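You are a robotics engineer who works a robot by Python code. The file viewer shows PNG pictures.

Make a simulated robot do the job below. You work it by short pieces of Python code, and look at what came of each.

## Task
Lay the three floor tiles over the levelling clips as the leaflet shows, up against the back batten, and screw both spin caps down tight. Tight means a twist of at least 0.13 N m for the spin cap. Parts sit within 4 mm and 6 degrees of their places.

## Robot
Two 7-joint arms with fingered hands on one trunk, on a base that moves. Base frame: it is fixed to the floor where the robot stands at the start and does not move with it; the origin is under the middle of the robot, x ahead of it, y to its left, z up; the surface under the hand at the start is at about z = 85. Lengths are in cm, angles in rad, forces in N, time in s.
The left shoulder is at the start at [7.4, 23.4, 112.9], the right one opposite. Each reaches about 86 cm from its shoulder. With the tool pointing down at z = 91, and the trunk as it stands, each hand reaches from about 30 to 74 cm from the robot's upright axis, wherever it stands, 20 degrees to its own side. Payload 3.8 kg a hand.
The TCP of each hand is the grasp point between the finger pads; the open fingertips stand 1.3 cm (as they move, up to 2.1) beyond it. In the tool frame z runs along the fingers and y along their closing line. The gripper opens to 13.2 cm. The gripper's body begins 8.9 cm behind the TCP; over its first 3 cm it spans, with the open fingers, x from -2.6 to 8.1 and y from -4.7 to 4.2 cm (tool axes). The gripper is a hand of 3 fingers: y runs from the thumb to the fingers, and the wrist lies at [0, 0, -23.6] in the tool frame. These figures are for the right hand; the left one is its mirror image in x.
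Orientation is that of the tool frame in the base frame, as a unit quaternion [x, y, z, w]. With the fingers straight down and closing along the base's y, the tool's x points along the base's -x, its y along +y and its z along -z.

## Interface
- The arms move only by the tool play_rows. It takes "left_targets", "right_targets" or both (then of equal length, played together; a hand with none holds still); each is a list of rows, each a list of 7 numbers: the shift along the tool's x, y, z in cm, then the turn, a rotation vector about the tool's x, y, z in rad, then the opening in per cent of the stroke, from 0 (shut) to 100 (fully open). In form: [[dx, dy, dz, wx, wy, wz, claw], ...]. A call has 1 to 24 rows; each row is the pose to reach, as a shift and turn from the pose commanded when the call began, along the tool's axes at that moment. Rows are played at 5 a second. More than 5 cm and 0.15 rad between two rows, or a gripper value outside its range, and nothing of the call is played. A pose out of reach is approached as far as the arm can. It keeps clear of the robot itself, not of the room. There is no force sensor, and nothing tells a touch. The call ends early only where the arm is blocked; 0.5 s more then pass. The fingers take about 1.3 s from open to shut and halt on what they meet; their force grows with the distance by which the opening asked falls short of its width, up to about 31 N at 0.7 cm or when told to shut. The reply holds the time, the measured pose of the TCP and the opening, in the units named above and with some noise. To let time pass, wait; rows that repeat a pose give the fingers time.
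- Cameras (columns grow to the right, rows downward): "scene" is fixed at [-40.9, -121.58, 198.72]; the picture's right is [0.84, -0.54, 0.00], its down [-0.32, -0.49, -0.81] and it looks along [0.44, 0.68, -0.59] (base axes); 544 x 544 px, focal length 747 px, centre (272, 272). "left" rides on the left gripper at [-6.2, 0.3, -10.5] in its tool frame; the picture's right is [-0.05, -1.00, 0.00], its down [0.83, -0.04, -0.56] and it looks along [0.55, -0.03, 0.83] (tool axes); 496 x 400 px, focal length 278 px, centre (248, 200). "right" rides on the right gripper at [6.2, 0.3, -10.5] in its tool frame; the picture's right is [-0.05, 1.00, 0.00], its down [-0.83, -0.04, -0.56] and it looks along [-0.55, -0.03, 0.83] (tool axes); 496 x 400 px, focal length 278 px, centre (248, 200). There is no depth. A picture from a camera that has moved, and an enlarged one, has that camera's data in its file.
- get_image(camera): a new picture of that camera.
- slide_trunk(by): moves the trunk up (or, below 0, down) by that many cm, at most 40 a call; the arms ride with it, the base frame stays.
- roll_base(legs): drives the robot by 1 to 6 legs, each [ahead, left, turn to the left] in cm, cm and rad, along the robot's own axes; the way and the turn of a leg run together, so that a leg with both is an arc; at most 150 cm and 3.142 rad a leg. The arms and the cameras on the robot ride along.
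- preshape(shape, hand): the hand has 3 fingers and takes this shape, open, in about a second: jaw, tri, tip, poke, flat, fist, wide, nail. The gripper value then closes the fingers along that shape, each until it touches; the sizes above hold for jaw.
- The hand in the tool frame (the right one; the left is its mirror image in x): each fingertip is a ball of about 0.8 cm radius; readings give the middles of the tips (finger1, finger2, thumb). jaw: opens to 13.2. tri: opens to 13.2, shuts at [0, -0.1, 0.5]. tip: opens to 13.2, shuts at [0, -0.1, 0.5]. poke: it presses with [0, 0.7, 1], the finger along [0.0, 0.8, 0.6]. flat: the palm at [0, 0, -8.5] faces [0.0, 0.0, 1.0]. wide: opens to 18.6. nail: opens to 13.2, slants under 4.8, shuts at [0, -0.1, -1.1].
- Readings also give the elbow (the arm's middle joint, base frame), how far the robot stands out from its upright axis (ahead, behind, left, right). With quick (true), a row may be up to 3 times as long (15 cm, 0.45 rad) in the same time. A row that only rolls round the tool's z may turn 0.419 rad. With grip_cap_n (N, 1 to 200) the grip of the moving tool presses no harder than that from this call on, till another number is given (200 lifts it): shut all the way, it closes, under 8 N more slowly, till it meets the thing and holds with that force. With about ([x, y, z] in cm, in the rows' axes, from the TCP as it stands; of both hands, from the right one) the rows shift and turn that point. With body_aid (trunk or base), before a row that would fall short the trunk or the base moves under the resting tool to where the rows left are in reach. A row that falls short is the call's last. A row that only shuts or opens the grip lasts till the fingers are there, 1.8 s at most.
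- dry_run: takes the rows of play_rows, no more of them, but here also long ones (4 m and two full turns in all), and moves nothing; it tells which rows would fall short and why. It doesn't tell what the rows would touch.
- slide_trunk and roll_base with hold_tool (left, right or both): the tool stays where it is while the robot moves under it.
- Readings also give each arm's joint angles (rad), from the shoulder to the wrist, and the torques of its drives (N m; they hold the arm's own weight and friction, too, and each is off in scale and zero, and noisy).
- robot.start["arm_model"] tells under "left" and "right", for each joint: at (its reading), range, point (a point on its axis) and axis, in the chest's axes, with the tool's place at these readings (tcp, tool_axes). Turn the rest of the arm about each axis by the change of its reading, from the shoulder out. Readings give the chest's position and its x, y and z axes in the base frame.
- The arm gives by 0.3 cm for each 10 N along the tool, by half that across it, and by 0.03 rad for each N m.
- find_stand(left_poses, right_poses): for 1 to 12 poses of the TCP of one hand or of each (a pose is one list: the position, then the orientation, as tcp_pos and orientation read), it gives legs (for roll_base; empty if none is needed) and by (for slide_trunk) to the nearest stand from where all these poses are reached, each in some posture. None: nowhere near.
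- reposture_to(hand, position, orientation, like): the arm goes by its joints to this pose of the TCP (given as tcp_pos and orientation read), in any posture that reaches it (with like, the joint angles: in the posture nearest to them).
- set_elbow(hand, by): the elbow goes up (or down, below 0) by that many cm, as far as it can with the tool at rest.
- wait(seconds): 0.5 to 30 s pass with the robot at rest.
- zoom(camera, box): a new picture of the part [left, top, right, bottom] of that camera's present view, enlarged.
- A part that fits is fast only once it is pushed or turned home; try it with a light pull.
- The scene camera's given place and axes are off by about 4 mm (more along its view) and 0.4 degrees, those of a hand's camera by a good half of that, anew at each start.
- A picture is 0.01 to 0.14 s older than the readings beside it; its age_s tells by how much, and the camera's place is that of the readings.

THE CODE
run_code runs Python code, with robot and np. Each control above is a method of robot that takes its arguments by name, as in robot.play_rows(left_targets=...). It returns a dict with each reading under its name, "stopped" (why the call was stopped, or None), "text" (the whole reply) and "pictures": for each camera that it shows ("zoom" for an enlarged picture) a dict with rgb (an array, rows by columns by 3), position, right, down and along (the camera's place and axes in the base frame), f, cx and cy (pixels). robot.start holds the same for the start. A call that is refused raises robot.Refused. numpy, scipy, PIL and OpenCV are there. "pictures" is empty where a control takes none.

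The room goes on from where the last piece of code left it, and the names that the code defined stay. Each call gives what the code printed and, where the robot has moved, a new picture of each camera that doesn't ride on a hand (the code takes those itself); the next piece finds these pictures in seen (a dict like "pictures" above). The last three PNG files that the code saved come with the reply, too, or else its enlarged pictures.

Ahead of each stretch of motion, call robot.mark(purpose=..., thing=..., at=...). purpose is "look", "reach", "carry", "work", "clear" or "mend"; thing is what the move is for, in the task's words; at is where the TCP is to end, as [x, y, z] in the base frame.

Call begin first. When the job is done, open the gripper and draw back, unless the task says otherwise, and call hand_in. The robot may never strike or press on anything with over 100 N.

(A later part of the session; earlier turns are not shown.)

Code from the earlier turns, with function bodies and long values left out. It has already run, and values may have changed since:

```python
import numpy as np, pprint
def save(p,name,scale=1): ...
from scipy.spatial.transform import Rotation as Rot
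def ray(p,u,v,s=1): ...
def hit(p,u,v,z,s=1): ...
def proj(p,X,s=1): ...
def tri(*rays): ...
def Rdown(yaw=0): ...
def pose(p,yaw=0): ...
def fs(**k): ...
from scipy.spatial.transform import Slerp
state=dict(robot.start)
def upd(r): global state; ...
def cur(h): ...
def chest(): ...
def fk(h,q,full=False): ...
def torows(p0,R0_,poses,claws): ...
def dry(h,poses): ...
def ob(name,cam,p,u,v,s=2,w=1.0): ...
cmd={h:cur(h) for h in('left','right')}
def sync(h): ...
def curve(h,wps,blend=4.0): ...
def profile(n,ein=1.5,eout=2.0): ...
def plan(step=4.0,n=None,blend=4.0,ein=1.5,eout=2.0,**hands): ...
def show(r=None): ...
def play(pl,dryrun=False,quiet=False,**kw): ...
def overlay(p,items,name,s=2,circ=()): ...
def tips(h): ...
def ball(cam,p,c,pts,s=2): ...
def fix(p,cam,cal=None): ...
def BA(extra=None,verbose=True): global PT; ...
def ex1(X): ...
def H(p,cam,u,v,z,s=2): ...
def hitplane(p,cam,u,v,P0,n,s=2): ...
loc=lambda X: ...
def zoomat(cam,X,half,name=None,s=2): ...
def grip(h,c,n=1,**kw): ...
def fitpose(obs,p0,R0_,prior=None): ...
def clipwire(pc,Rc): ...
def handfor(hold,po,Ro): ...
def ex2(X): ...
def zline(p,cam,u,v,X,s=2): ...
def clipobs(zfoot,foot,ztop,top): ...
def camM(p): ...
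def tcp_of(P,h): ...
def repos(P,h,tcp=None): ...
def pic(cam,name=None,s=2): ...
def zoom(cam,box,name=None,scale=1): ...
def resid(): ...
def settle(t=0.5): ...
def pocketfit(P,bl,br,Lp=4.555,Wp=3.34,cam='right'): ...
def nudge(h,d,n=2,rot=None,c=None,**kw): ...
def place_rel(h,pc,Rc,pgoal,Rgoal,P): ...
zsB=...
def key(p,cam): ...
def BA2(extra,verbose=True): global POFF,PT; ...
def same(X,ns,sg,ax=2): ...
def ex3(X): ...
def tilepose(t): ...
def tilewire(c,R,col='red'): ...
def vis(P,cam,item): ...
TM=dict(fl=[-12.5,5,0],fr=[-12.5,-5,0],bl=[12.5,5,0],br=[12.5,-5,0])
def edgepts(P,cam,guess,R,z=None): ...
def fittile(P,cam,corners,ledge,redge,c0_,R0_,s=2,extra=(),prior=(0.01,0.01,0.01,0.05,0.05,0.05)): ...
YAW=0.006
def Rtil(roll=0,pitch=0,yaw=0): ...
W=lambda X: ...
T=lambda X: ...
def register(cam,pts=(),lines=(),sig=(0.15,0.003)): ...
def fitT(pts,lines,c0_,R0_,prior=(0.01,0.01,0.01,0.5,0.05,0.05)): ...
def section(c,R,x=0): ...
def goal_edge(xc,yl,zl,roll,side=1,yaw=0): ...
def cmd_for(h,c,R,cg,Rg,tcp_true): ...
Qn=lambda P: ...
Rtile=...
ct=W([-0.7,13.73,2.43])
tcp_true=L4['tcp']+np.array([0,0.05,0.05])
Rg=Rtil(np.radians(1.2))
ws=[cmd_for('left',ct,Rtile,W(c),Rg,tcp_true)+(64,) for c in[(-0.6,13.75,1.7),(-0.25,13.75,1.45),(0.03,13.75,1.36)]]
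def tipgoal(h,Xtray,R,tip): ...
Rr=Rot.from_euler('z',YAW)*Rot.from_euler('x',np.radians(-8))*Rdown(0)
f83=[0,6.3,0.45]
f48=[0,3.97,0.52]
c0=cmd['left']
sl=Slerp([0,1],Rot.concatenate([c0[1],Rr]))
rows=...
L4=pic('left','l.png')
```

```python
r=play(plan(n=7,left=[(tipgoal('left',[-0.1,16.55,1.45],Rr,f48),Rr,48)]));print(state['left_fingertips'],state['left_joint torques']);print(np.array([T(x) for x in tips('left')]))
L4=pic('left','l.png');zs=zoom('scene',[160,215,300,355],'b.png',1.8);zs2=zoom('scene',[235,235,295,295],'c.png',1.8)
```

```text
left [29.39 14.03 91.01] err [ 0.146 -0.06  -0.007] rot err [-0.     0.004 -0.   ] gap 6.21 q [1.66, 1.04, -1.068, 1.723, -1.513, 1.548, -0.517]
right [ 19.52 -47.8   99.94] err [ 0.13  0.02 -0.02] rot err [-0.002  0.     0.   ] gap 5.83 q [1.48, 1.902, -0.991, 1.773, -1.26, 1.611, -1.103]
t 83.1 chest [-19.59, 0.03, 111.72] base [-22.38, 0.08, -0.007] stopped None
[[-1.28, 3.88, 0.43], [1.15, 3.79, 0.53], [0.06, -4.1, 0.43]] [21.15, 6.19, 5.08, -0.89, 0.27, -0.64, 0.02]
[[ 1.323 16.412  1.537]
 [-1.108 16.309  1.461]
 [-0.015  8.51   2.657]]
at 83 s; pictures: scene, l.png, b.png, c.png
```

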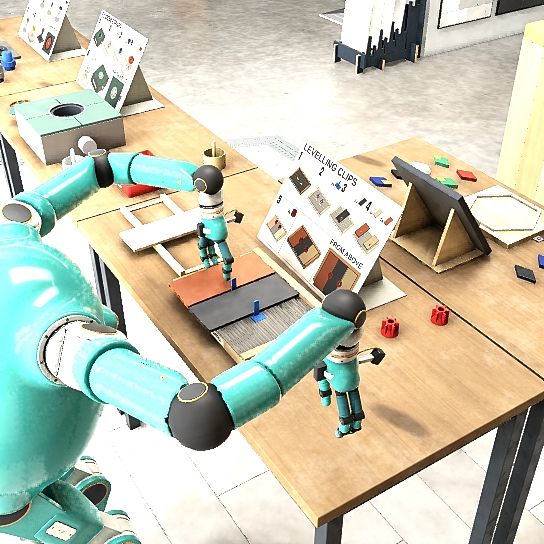

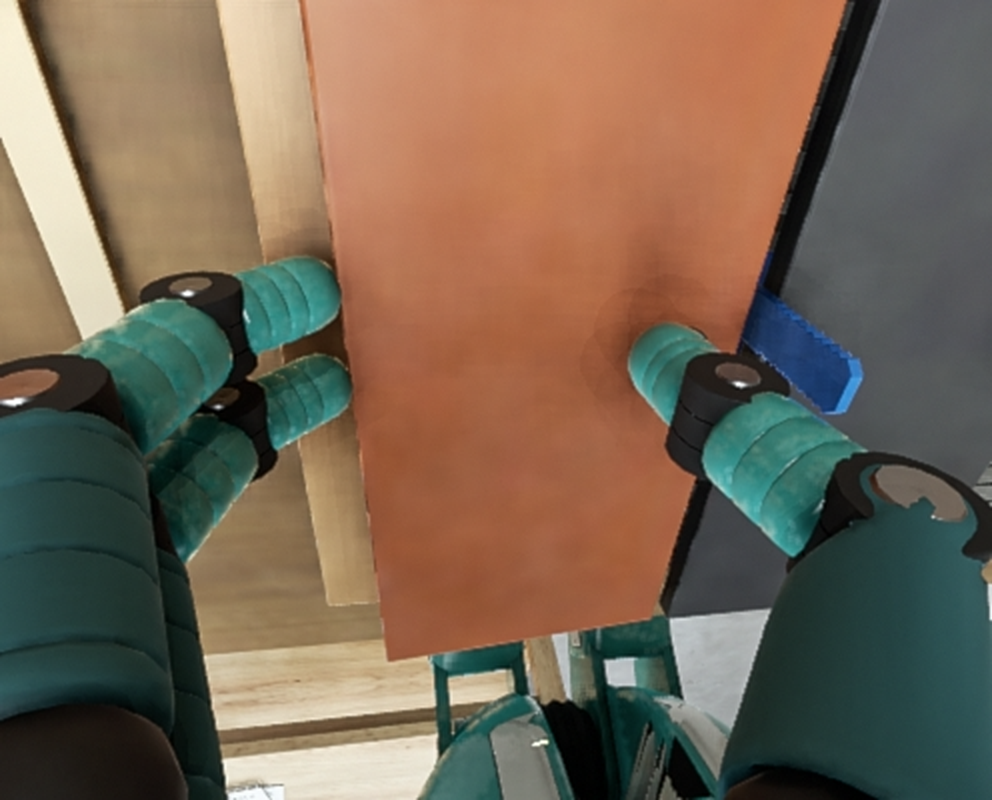

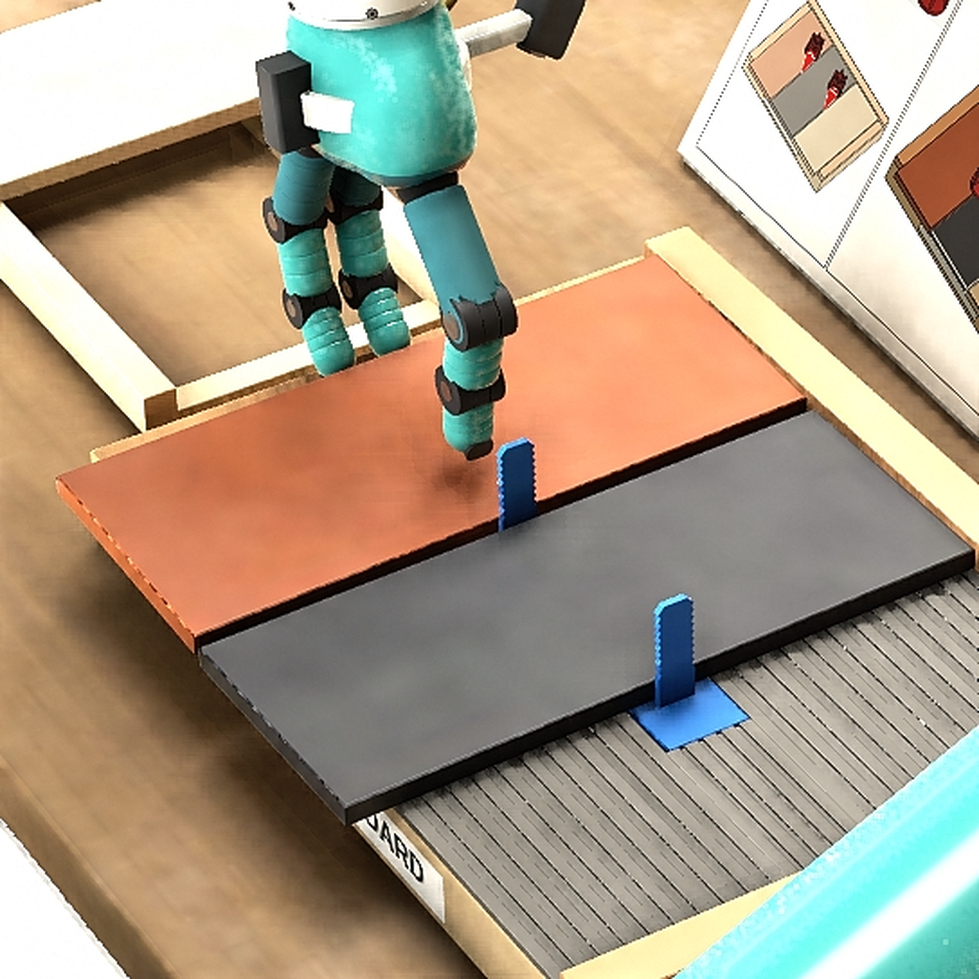

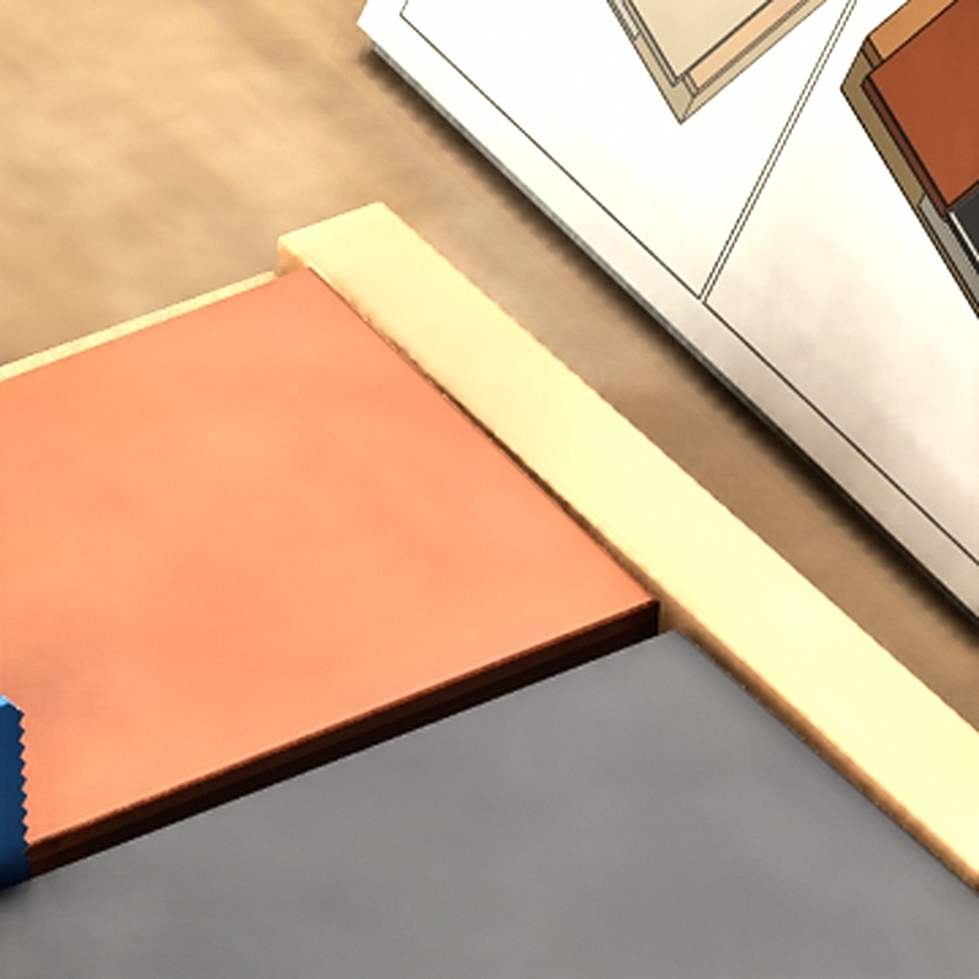

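```python
print('red inner top corners',T(H(zs,'scene',194,639,89.3,1.8)),T(H(zs2,'scene',658,599,89.3,1.8)),'dark',T(H(zs,'scene',200,651,89.3,1.8)),T(H(zs2,'scene',678,630,89.3,1.8)))
print('red outer',T(H(zs,'scene',56,478,89.88,1.8)),T(H(zs2,'scene',309,267,89.88,1.8)))
print('left cam: outer edge',[T(H(L4,'left',*q,89.85))[:2] for q in[(301,0),(386,660)]],'batten outer',[T(H(L4,'left',*q,89.08))[:2] for q in[(215,0),(326,604)]])
print('inner edge',[T(H(L4,'left',*q,89.28))[:2] for q in[(846,0),(651,617)]],'dark edge',[T(H(L4,'left',*q,89.3))[:2] for q in[(880,0),(668,618)]])
```

```text
red inner top corners [-12.448   5.496   0.8  ] [12.617  6.137  0.8  ] dark [-12.579   4.806   0.8  ] [12.432  5.284  0.8  ]
red outer [-12.614  15.545   1.38 ] [12.431 16.105  1.38 ]
left cam: outer edge [array([ 6.211, 15.734]), array([-12.754,  15.462])] batten outer [array([ 6.143, 17.269]), array([-10.385,  17.331])]
inner edge [array([6.786, 5.743]), array([-12.525,   5.426])] dark edge [array([6.824, 5.051]), array([-12.663,   4.708])]
at 83 s; pictures: none, as the robot has not moved
```

```python
Rr2=Rot.from_euler('z',np.radians(-1.0))*Rr
rows=[(tipgoal('left',X,Rr2,f48),Rr2,48) for X in[(0.2,16.95,1.48),(1.6,17.1,1.48),(3.0,17.0,1.46),(3.3,16.75,1.45),(3.3,16.5,1.45),(3.3,16.25,1.45),(3.3,16.05,1.45)]]
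r=play({'left':rows});print(state['left_fingertips'],state['left_joint torques']);print(np.array([T(x) for x in tips('left')]))
L4=pic('left','l.png');zs=zoom('scene',[160,215,300,355],'b.png',1.8);zs2=zoom('scene',[235,235,295,295],'c.png',1.8)
```

```text
left [32.68 13.58 91.02] err [ 0.101 -0.031  0.003] rot err [ 0.002  0.003 -0.001] gap 6.44 q [1.689, 0.967, -1.08, 1.56, -1.524, 1.564, -0.62]
right [ 19.53 -47.8   99.93] err [ 0.14  0.02 -0.03] rot err [-0.002  0.     0.   ] gap 5.83 q [1.48, 1.902, -0.991, 1.773, -1.26, 1.611, -1.103]
t 85.0 chest [-19.59, 0.03, 111.71] base [-22.38, 0.08, -0.007] stopped None
[[-1.24, 4.11, 0.43], [1.25, 4.08, 0.52], [0.06, -4.1, 0.43]] [21.39, 5.39, 5.06, -0.47, 0.53, -0.52, 0.14]
[[ 4.643 16.149  1.524]
 [ 2.152 16.152  1.447]
 [ 3.198  8.042  2.659]]
at 85 s; pictures: scene, l.png, b.png, c.png
```

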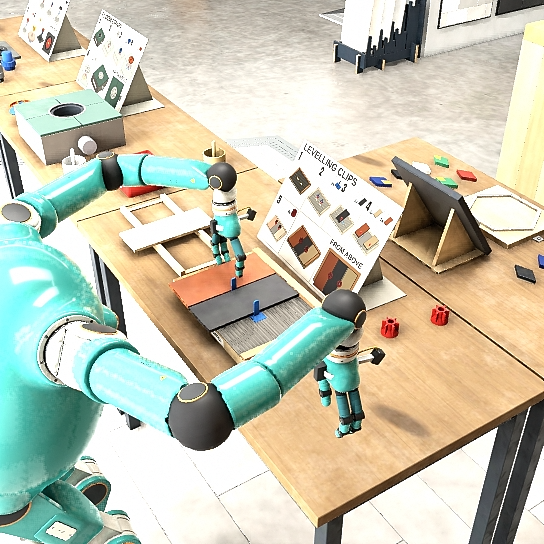

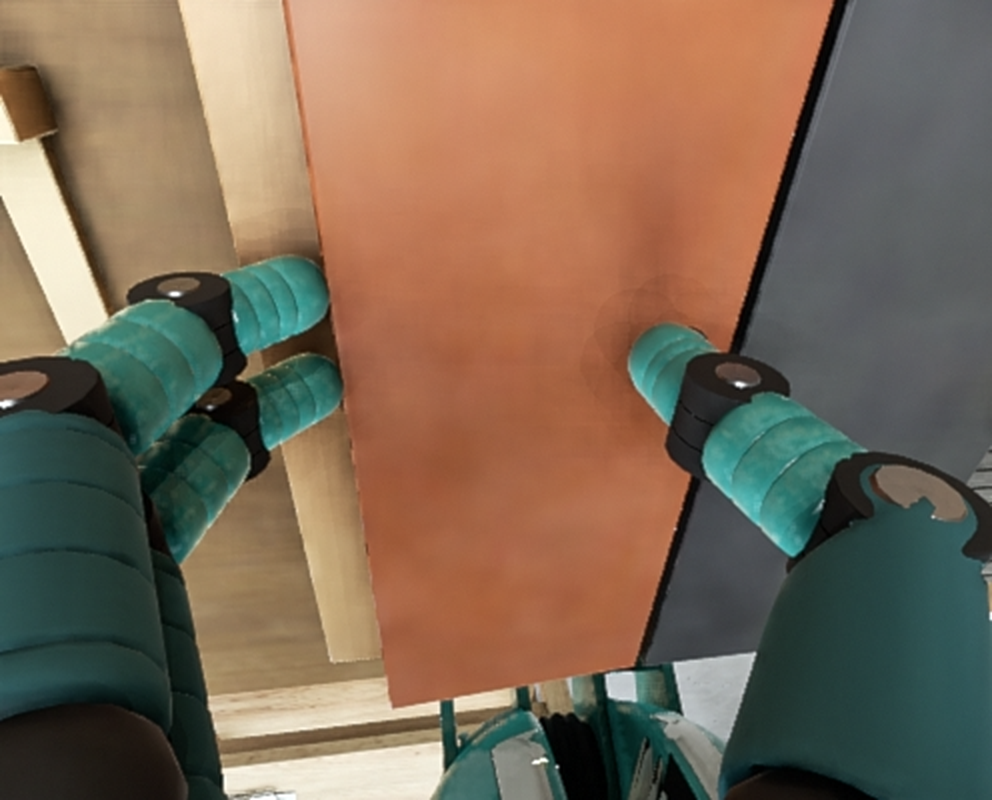

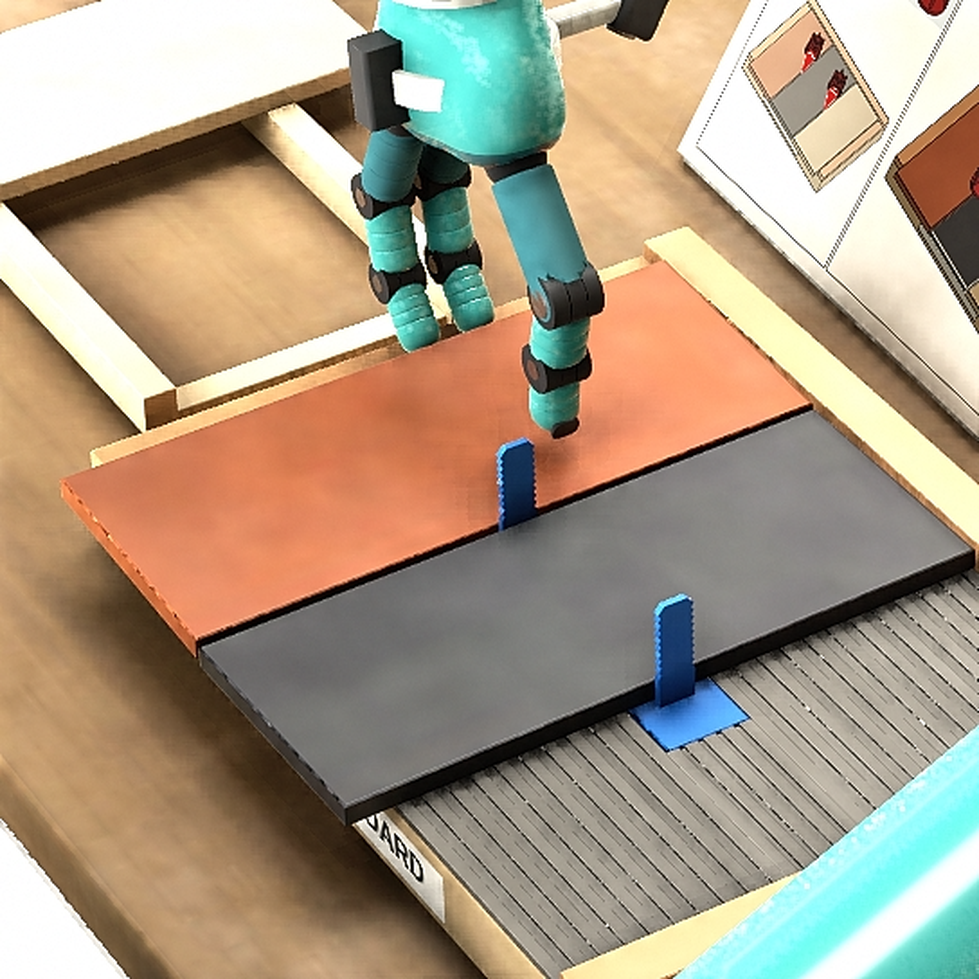

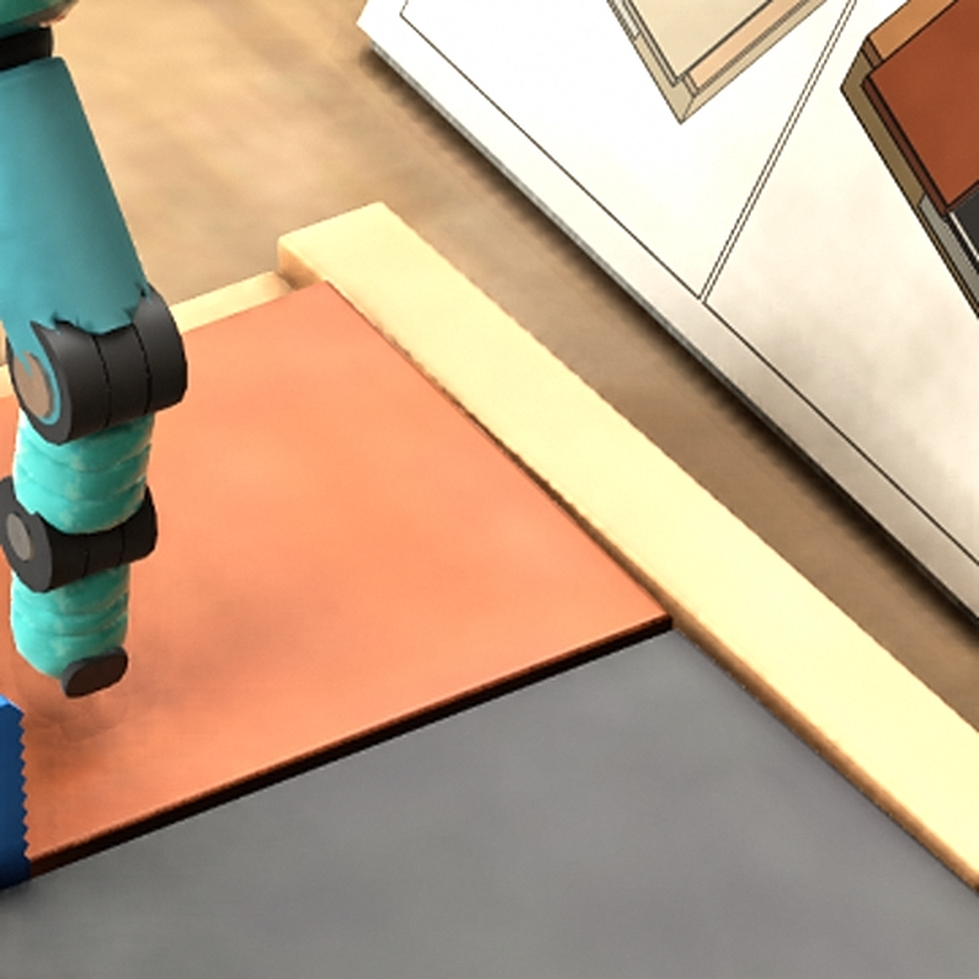

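```python
print('red inner top corners',T(H(zs,'scene',196,642,89.3,1.8)),T(H(zs2,'scene',671,616,89.3,1.8)),'dark',T(H(zs,'scene',200,651,89.3,1.8)),T(H(zs2,'scene',678,630,89.3,1.8)))
print('red outer',T(H(zs,'scene',61,482,89.88,1.8)),T(H(zs2,'scene',326,280,89.88,1.8)))
print('left cam: outer edge',[T(H(L4,'left',*q,89.87))[:2] for q in[(284,0),(391,707)]],'batten outer',[T(H(L4,'left',*q,89.08))[:2] for q in[(177,0),(331,661)]])
print('inner edge',[T(H(L4,'left',*q,89.28))[:2] for q in[(833,0),(634,666)]],'dark edge',[T(H(L4,'left',*q,89.3))[:2] for q in[(850,0),(644,666)]])
print('batten inner (scene, empty tray)',[T(H(zsB,'scene',*q,89.08,1.8)) for q in[(428,130),(0,283)]],[T(H(zsB,'scene',*q,88.5,1.8)) for q in[(430,143),(0,297)]])
z=zoomat('scene',W([0,5.2,1.5]),22,'a.png',1.8)
```

```text
red inner top corners [-12.466   5.314   0.8  ] [12.542  5.652  0.8  ] dark [-12.579   4.806   0.8  ] [12.432  5.284  0.8  ]
red outer [-12.572  15.238   1.38 ] [12.465 15.643  1.38 ]
left cam: outer edge [array([ 9.536, 15.432]), array([-12.6  ,  15.241])] batten outer [array([ 9.48, 17.32]), array([-10.387,  17.292])]
inner edge [array([9.952, 5.428]), array([-12.728,   5.222])] dark edge [array([9.965, 5.091]), array([-12.78,   4.78])]
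batten inner (scene, empty tray) [array([12.533, 15.482,  0.58 ]), array([-6.647, 15.485,  0.58 ])] [array([12.557, 15.383,  0.   ]), array([-6.731, 15.405,  0.   ])]
at 85 s; pictures: a.png
```

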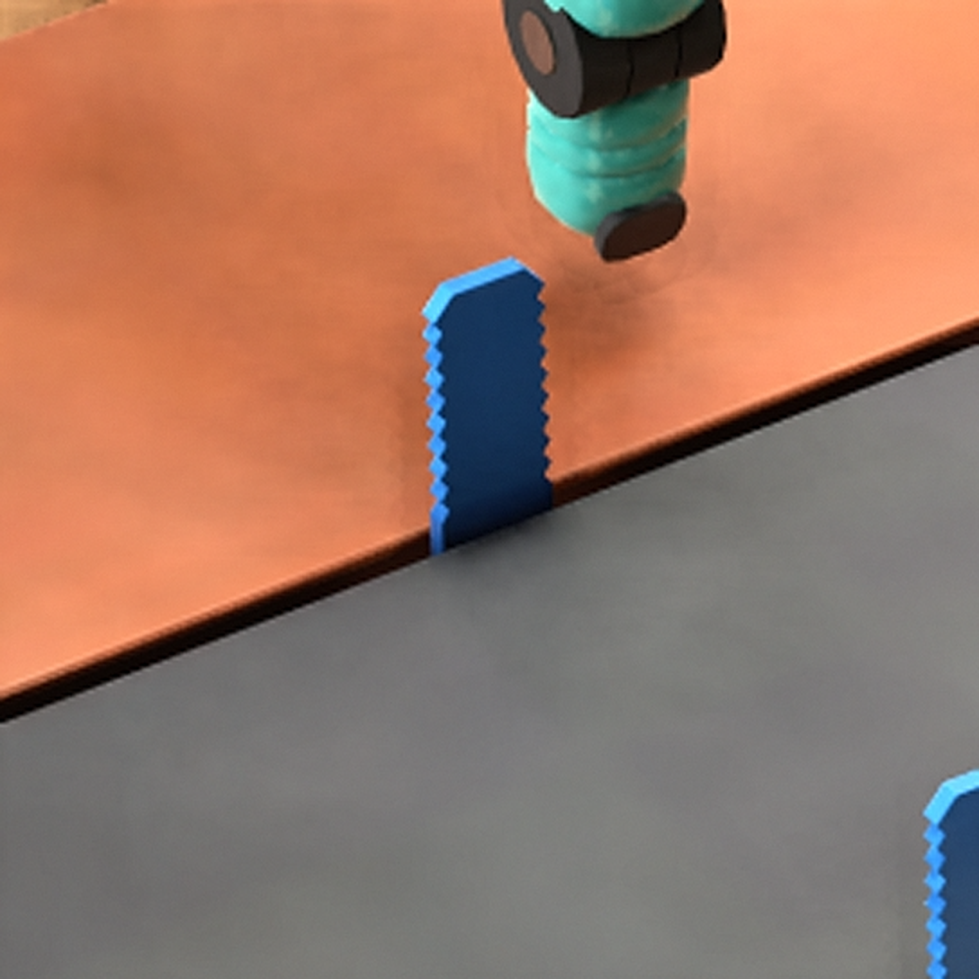

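```python
r=play(plan(n=3,left=[(tipgoal('left',[3.3,15.65,1.45],Rr2,f48),Rr2,48)]));print(state['left_fingertips'],state['left_joint torques']);print(np.array([T(x) for x in tips('left')]))
L4=pic('left','l.png');zs=zoom('scene',[160,215,300,355],'b.png',1.8);zs2=zoom('scene',[235,235,295,295],'c.png',1.8)
```

```text
left [32.8  13.14 91.11] err [ 0.218 -0.071  0.093] rot err [ 0.002  0.003 -0.001] gap 6.35 q [1.693, 0.956, -1.08, 1.555, -1.525, 1.566, -0.614]
right [ 19.51 -47.82  99.94] err [ 0.12  0.   -0.02] rot err [-0.002  0.     0.   ] gap 5.83 q [1.48, 1.902, -0.991, 1.773, -1.26, 1.611, -1.103]
t 85.9 chest [-19.6, 0.01, 111.72] base [-22.38, 0.08, -0.007] stopped None
[[-1.14, 4.0, 0.46], [1.19, 4.01, 0.47], [0.06, -4.1, 0.43]] [22.26, 5.64, 4.62, -1.44, -0.01, -0.25, 0.08]
[[ 4.658 15.597  1.6  ]
 [ 2.329 15.648  1.596]
 [ 3.316  7.601  2.749]]
at 86 s; pictures: scene, l.png, b.png, c.png
```

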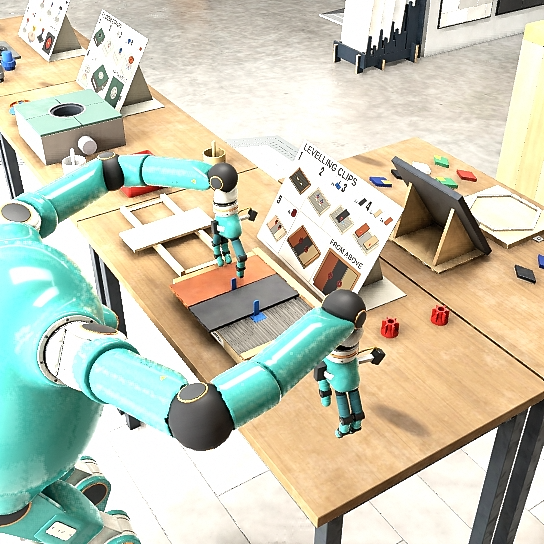

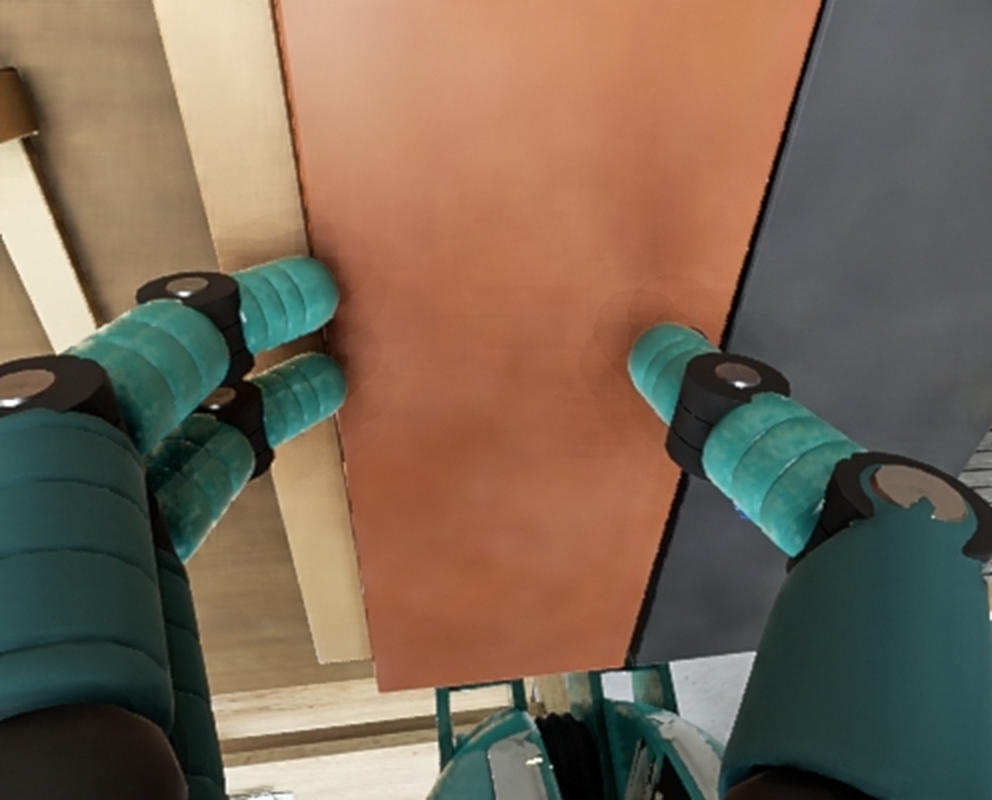

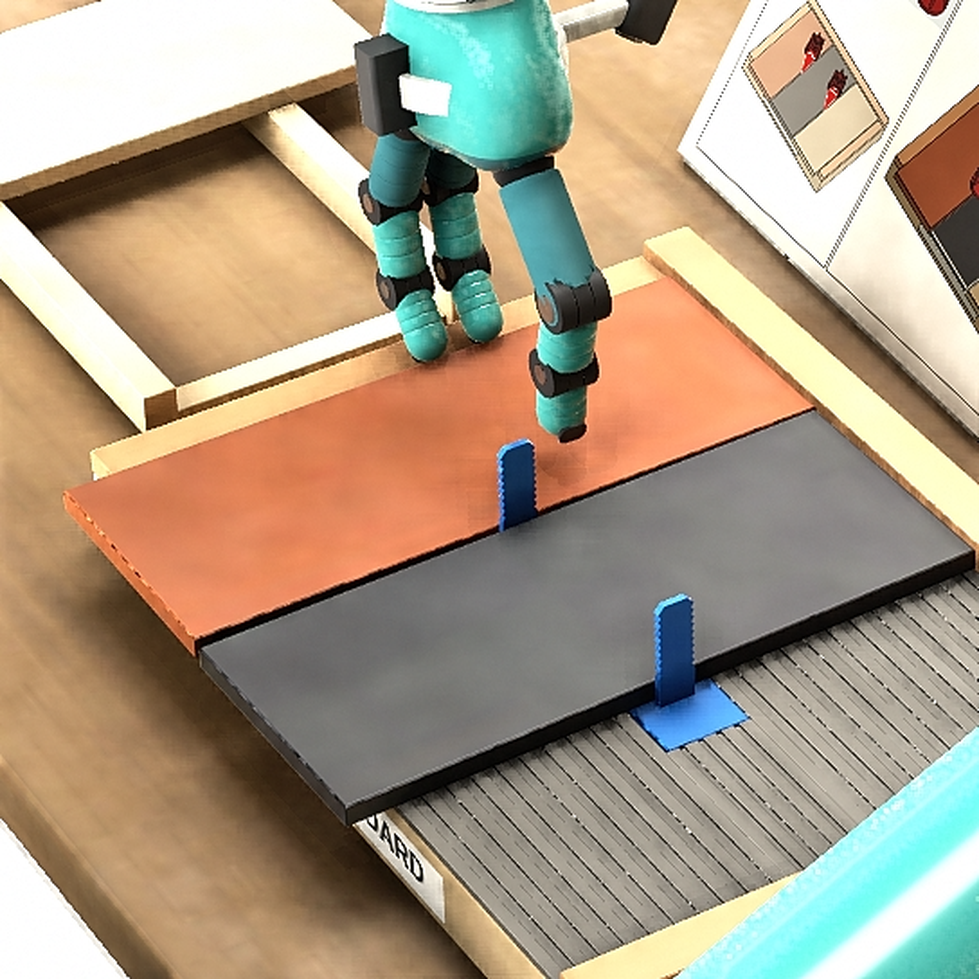

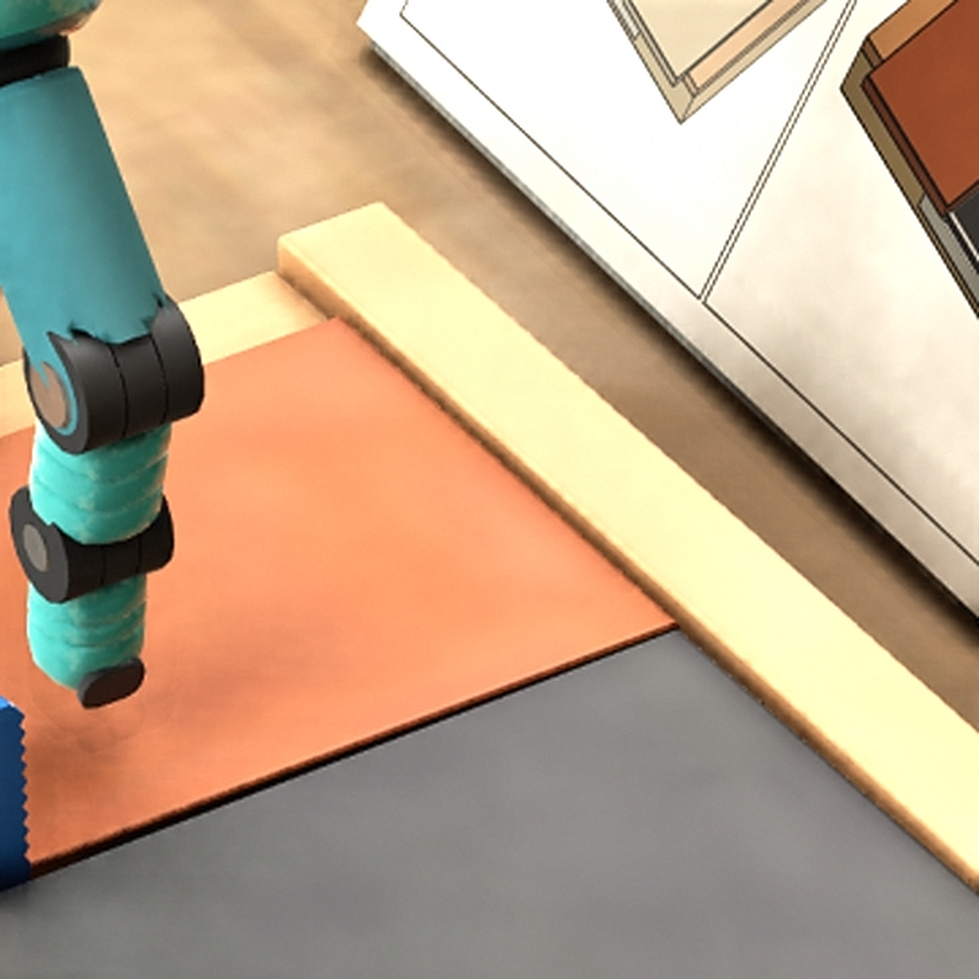

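```python
print('red',[T(H(zs,'scene',*q,89.3,1.8)) for q in[(63,493),(195,641)]],T(H(zs2,'scene',336,317,89.3,1.8)),T(H(zs2,'scene',678,622,89.3,1.8)))
cG,yG=tilepose('beige');print(cG,np.degrees(yG))
gG=cG+Rot.from_euler('z',yG).apply([-0.2,-0.05,0]);gG[2]=87.7
c0=cmd['left']
robot.mark(purpose='reach',thing='beige floor tile',at=[float(x) for x in gG])
pl=plan(step=4,blend=2.5,left=[(c0[0]+[0,1.2,3.5],c0[1],48),(gG+[0,-2,7],Rdown(yG),90),(gG+[0,0,2.4],Rdown(yG),90)])
r=play(pl);print(state['left_fingertips'])
L3=pic('left');print(L3['raw']-L3['position'])
overlay(fix(L3,'left'),[vis(L3,'left',tilewire(cG,Rot.from_euler('z',yG)))],'l.png',2,[(c,0.78,'yellow') for c in tips('left')])
zs=zoom('scene',[170,240,310,380],'b.png',1.8)
```

```text
red [array([-12.492,  15.347,   0.8  ]), array([-12.47 ,   5.381,   0.8  ])] [12.49  15.396  0.8  ] [12.546  5.461  0.8  ]
[29.215 43.097 87.737] 1.3459035470868512
left [29.03 42.79 89.78] err [ 0.014 -0.252 -0.32 ] rot err [ 0.    -0.002  0.003] gap 11.82 q [1.449, 1.527, -1.047, 1.573, -1.473, 1.518, -1.134]
right [ 19.51 -47.83  99.94] err [ 0.12 -0.01 -0.02] rot err [0. 0. 0.] gap 5.83 q [1.482, 1.906, -0.99, 1.773, -1.26, 1.613, -1.103]
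t 88.6 chest [-19.41, 0.01, 111.72] base [-22.38, 0.08, -0.007] stopped None
[[-1.24, 6.65, 0.43], [1.21, 6.71, 0.6], [0.03, -6.74, 0.41]]
[ 0.111  0.043 -0.003]
at 89 s; pictures: scene, l.png, b.png
```

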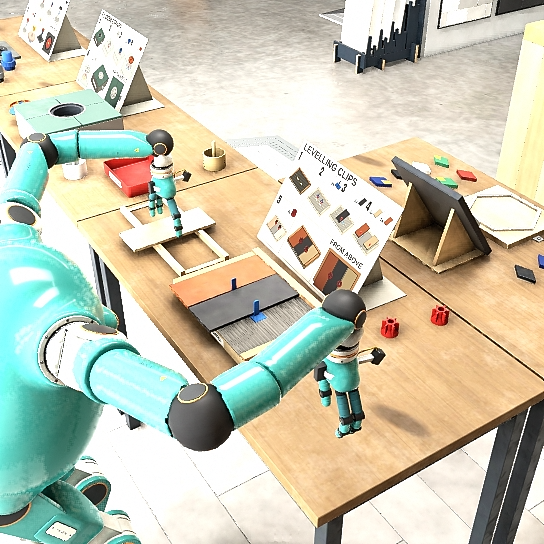

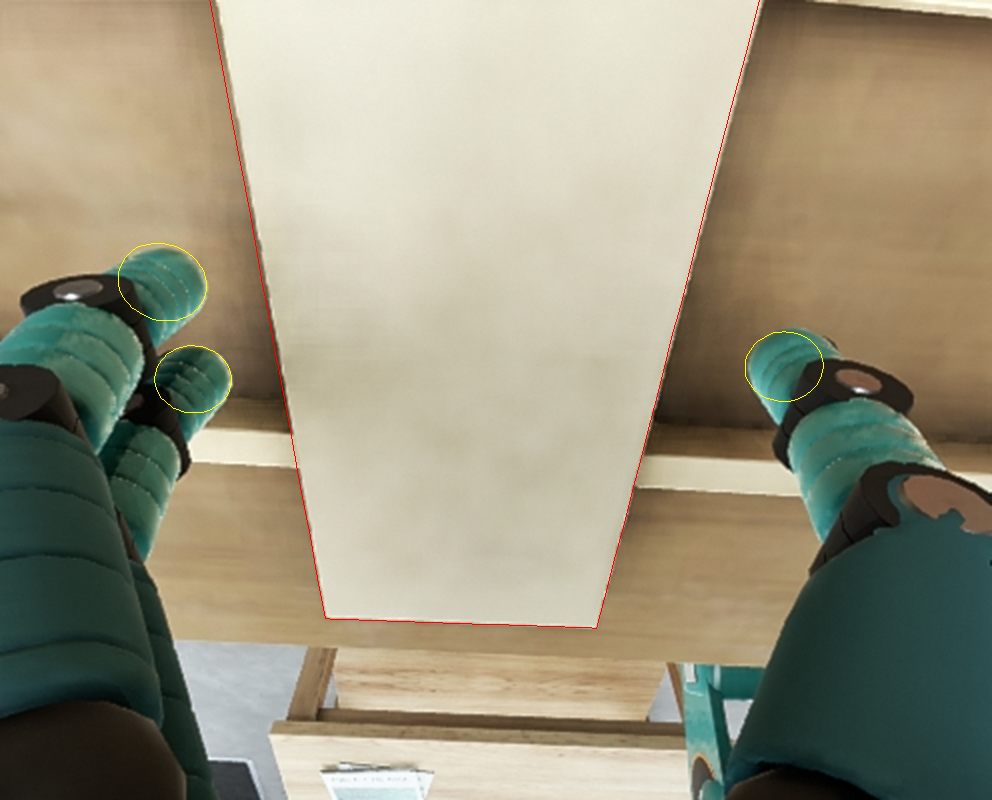

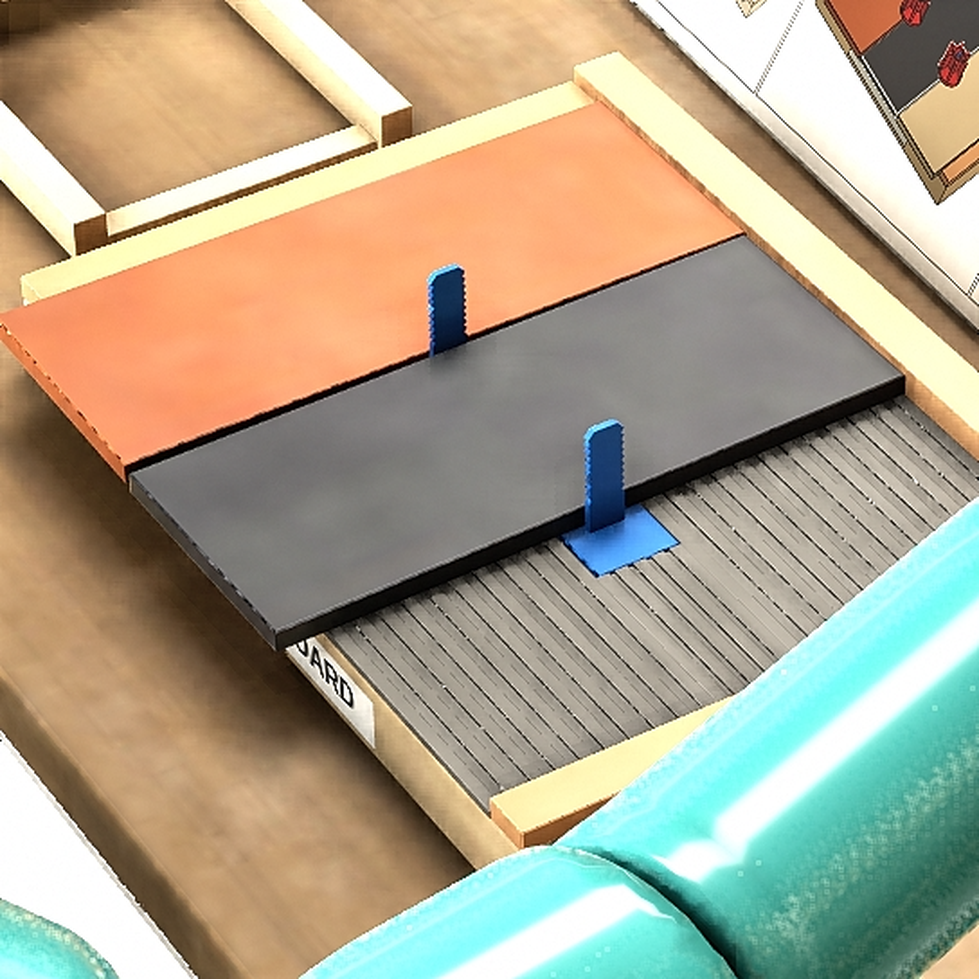

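```python
g=gG+[0.05,0.12,0.02]
r=play(plan(n=4,left=[(g,Rdown(yG),90)]));print(state['left_fingertips'],tips('left'))
L3=pic('left');print(L3['raw']-L3['position'])
overlay(fix(L3,'left'),[vis(L3,'left',tilewire(cG,Rot.from_euler('z',yG)))],'a.png',2,[(c,0.78,'yellow') for c in tips('left')])
if abs(cur('left')[0][2]-87.7)<0.25:
    r=grip('left',64);print(tips('left'))
    Lg=pic('left');overlay(fix(Lg,'left'),[vis(Lg,'left',tilewire(cG,Rot.from_euler('z',yG)))],'l.png',2,[(c,0.78,'yellow') for c in tips('left')])
    z=zoom('left',[70,115,190,212],'c.png',2)
```

```text
left [29.13 43.03 87.74] err [ 0.064 -0.132  0.02 ] rot err [ 0.    -0.002  0.003] gap 11.82 q [1.412, 1.51, -1.058, 1.557, -1.492, 1.475, -1.145]
right [ 19.52 -47.82  99.94] err [ 0.13  0.   -0.02] rot err [0. 0. 0.] gap 5.83 q [1.482, 1.904, -0.99, 1.773, -1.26, 1.613, -1.103]
t 89.9 chest [-19.41, 0.01, 111.72] base [-22.38, 0.08, -0.007] stopped None
[[-1.24, 6.65, 0.43], [1.21, 6.71, 0.6], [0.03, -6.74, 0.41]] [[30.198 49.71  87.312]
 [27.747 49.706 87.137]
 [29.276 36.292 87.33 ]]
[ 0.175  0.246 -0.159]
left [29.14 43.06 87.77] err [ 0.074 -0.102  0.05 ] rot err [ 0.    -0.002  0.003] gap 9.45 q [1.412, 1.51, -1.058, 1.557, -1.491, 1.475, -1.145]
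right [ 19.52 -47.82  99.93] err [ 0.13  0.   -0.03] rot err [-0.002  0.     0.   ] gap 5.83 q [1.482, 1.906, -0.99, 1.773, -1.26, 1.613, -1.103]
t 91.2 chest [-19.41, 0.02, 111.71] base [-22.38, 0.08, -0.007] stopped None
[[-1.2, 5.38, 0.59], [1.28, 5.52, 0.61], [-0.02, -5.55, 0.58]]
[[30.201 48.469 87.182]
 [27.718 48.545 87.157]
 [29.305 37.512 87.19 ]]
at 91 s; pictures: scene, a.png, l.png, c.png
```

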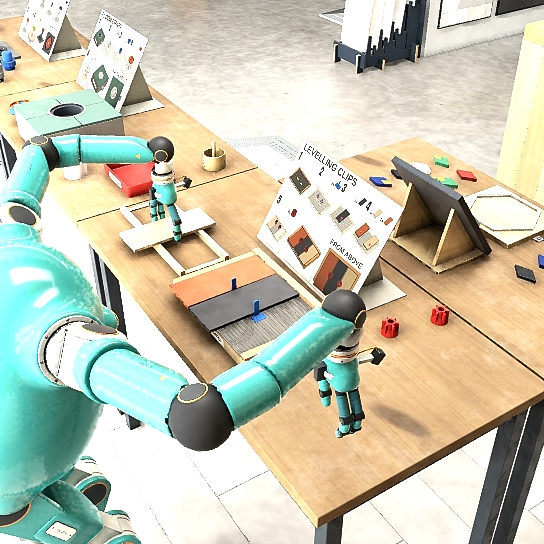

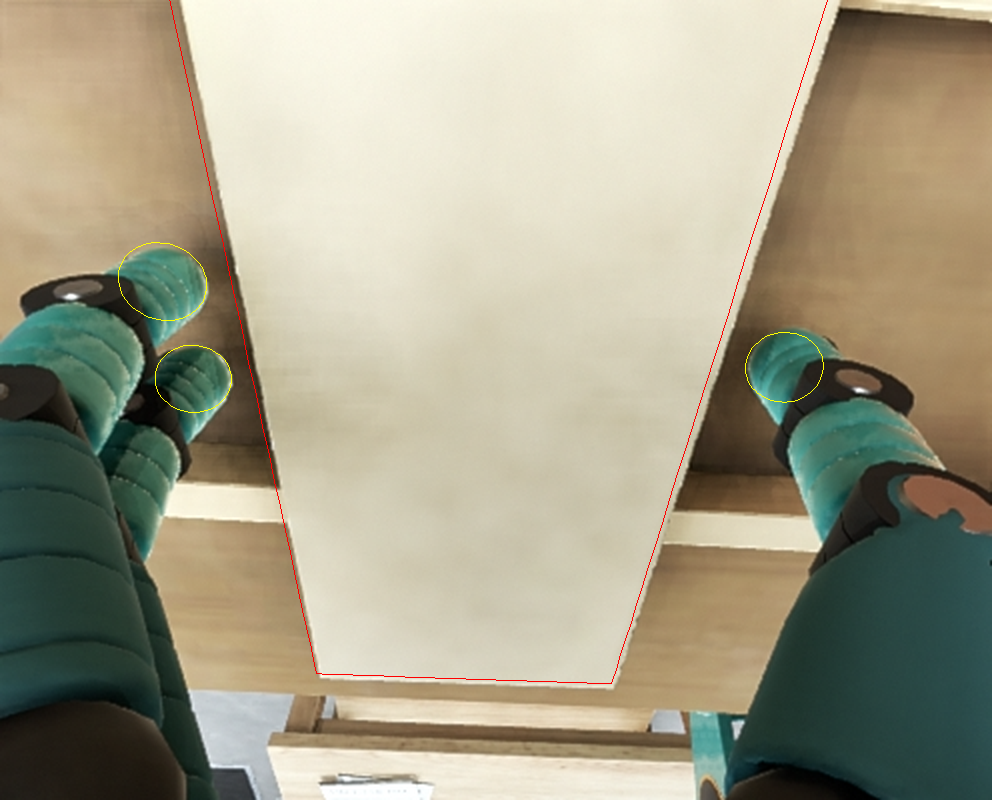

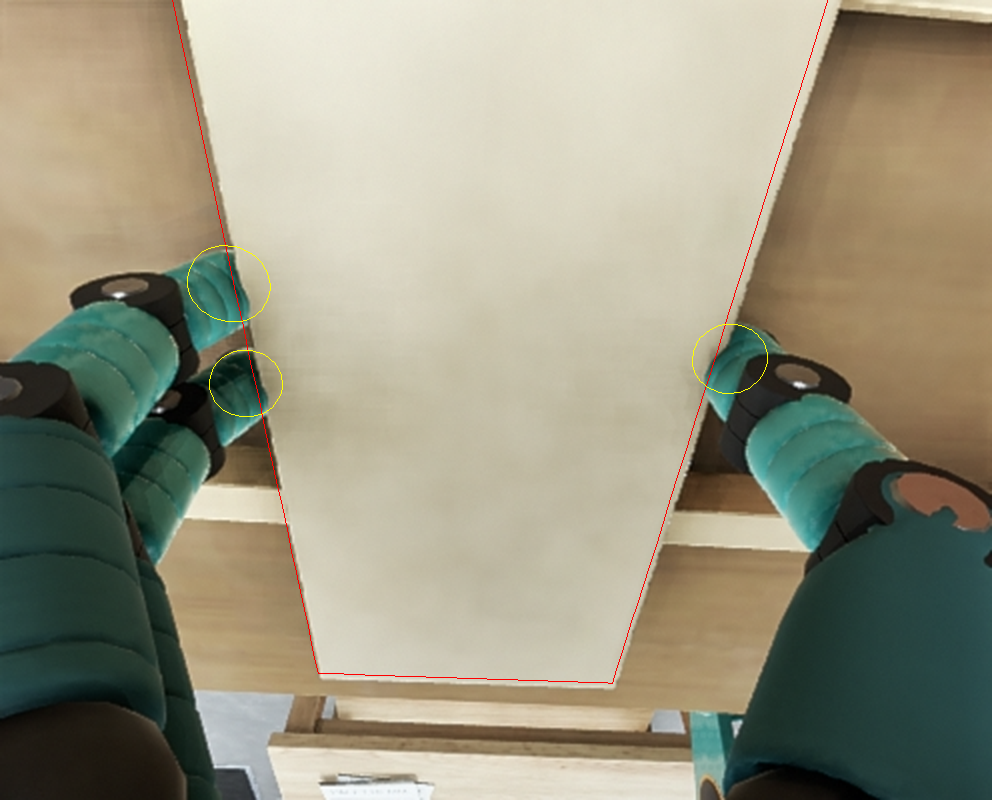

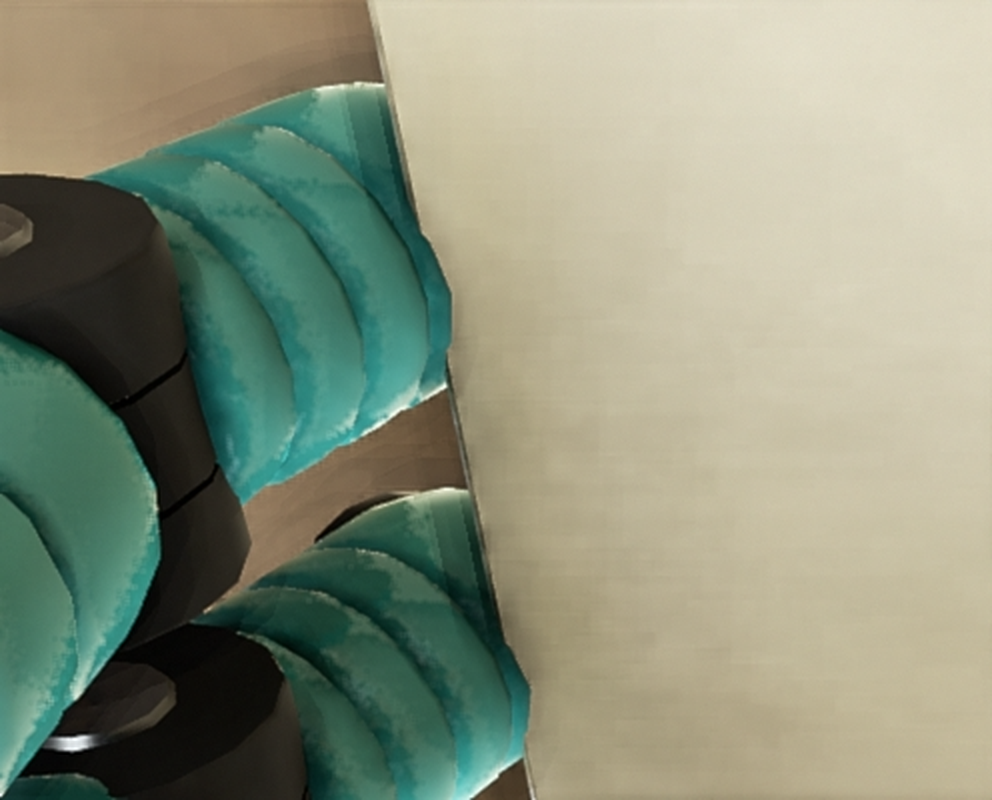

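```python
ct,Rtile=fitT([(Qn(Lg),TM['fl'],317,678,2),(Qn(Lg),TM['fr'],615,688,2)],[(Qn(Lg),5,-0.07,180,0,2),(Qn(Lg),5,-0.07,230,240,2),(Qn(Lg),-5,-0.07,842,0,2),(Qn(Lg),-5,-0.07,742,310,2)],cG,Rot.from_euler('z',yG),prior=(0.01,0.01,0.01,1,1,0.05))
holdT=(Lg['R'].inv().apply(ct-Lg['tcp']),Lg['R'].inv()*Rtile);print(holdT[0])
pt,Rt=handfor(holdT,W([-0.75,-13.85,2.6]),Rtil(0));print(pt)
c0=cmd['left']
pl=plan(step=3.2,ein=2.5,eout=3,blend=3,left=[(c0[0]+[0,-1,8.6],c0[1],64),(pt+[0,0,5.6],Rt,64),(pt,Rt,64)])
r=play(pl,dryrun=True)
Rw=Rdown(YAW-np.pi/2+np.radians(-8))
r2=dry('left',[(pt,Rt),(W([0,-20.5,3.5]),Rdown(-0.8)),(W([0,-21,2]),Rw),(W([0,-16.5,2]),Rw)])
if r['text'].startswith('every'):
    robot.mark(purpose='carry',thing='beige floor tile',at=[float(x) for x in pt+[0.7,0,-1.1]])
    r=play(pl);print(state['left_fingertips'],state['left_joint torques'])
    L4=pic('left','l.png');zs=zoom('scene',[195,250,335,390],'b.png',1.8);z2=zoom('left',[150,290,330,400],'a.png',2)
```

```text
tile rms 0.015 centre(tray) [ 0.147 41.557 -0.567] yaw,pitch,roll [0.563 0.109 0.237]
[-0.175 -0.108 -0.163]
[ 28.577 -12.35   90.936]
25 rows; every row is in reach
left fingertips at the last pose, as now bent (base frame): [[29.9, -7.0, 90.3], [27.5, -6.9, 90.3], [28.9, -18.0, 90.4]]
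every row is in reach
left fingertips at the last pose, as now bent (base frame): [[34.7, -17.0, 89.8], [35.1, -14.6, 89.8], [24.0, -14.3, 89.9]]
left [ 28.96 -12.61  90.8 ] err [ 0.383 -0.26  -0.136] rot err [ 0.    -0.003 -0.001] gap 9.3 q [1.97, 0.232, -1.225, 1.058, -1.616, 1.62, -0.314]
right [ 19.55 -47.83  99.91] err [ 0.16 -0.01 -0.05] rot err [0. 0. 0.] gap 5.83 q [1.475, 1.899, -0.997, 1.773, -1.264, 1.606, -1.103]
t 97.0 chest [-19.54, 0.02, 111.88] base [-22.38, 0.08, -0.007] stopped None
[[-1.2, 5.38, 0.59], [1.22, 5.41, 0.62], [-0.02, -5.55, 0.58]] [26.64, 6.17, 4.78, -0.97, -0.19, -0.08, 0.07]
at 97 s; pictures: scene, l.png, b.png, a.png
```

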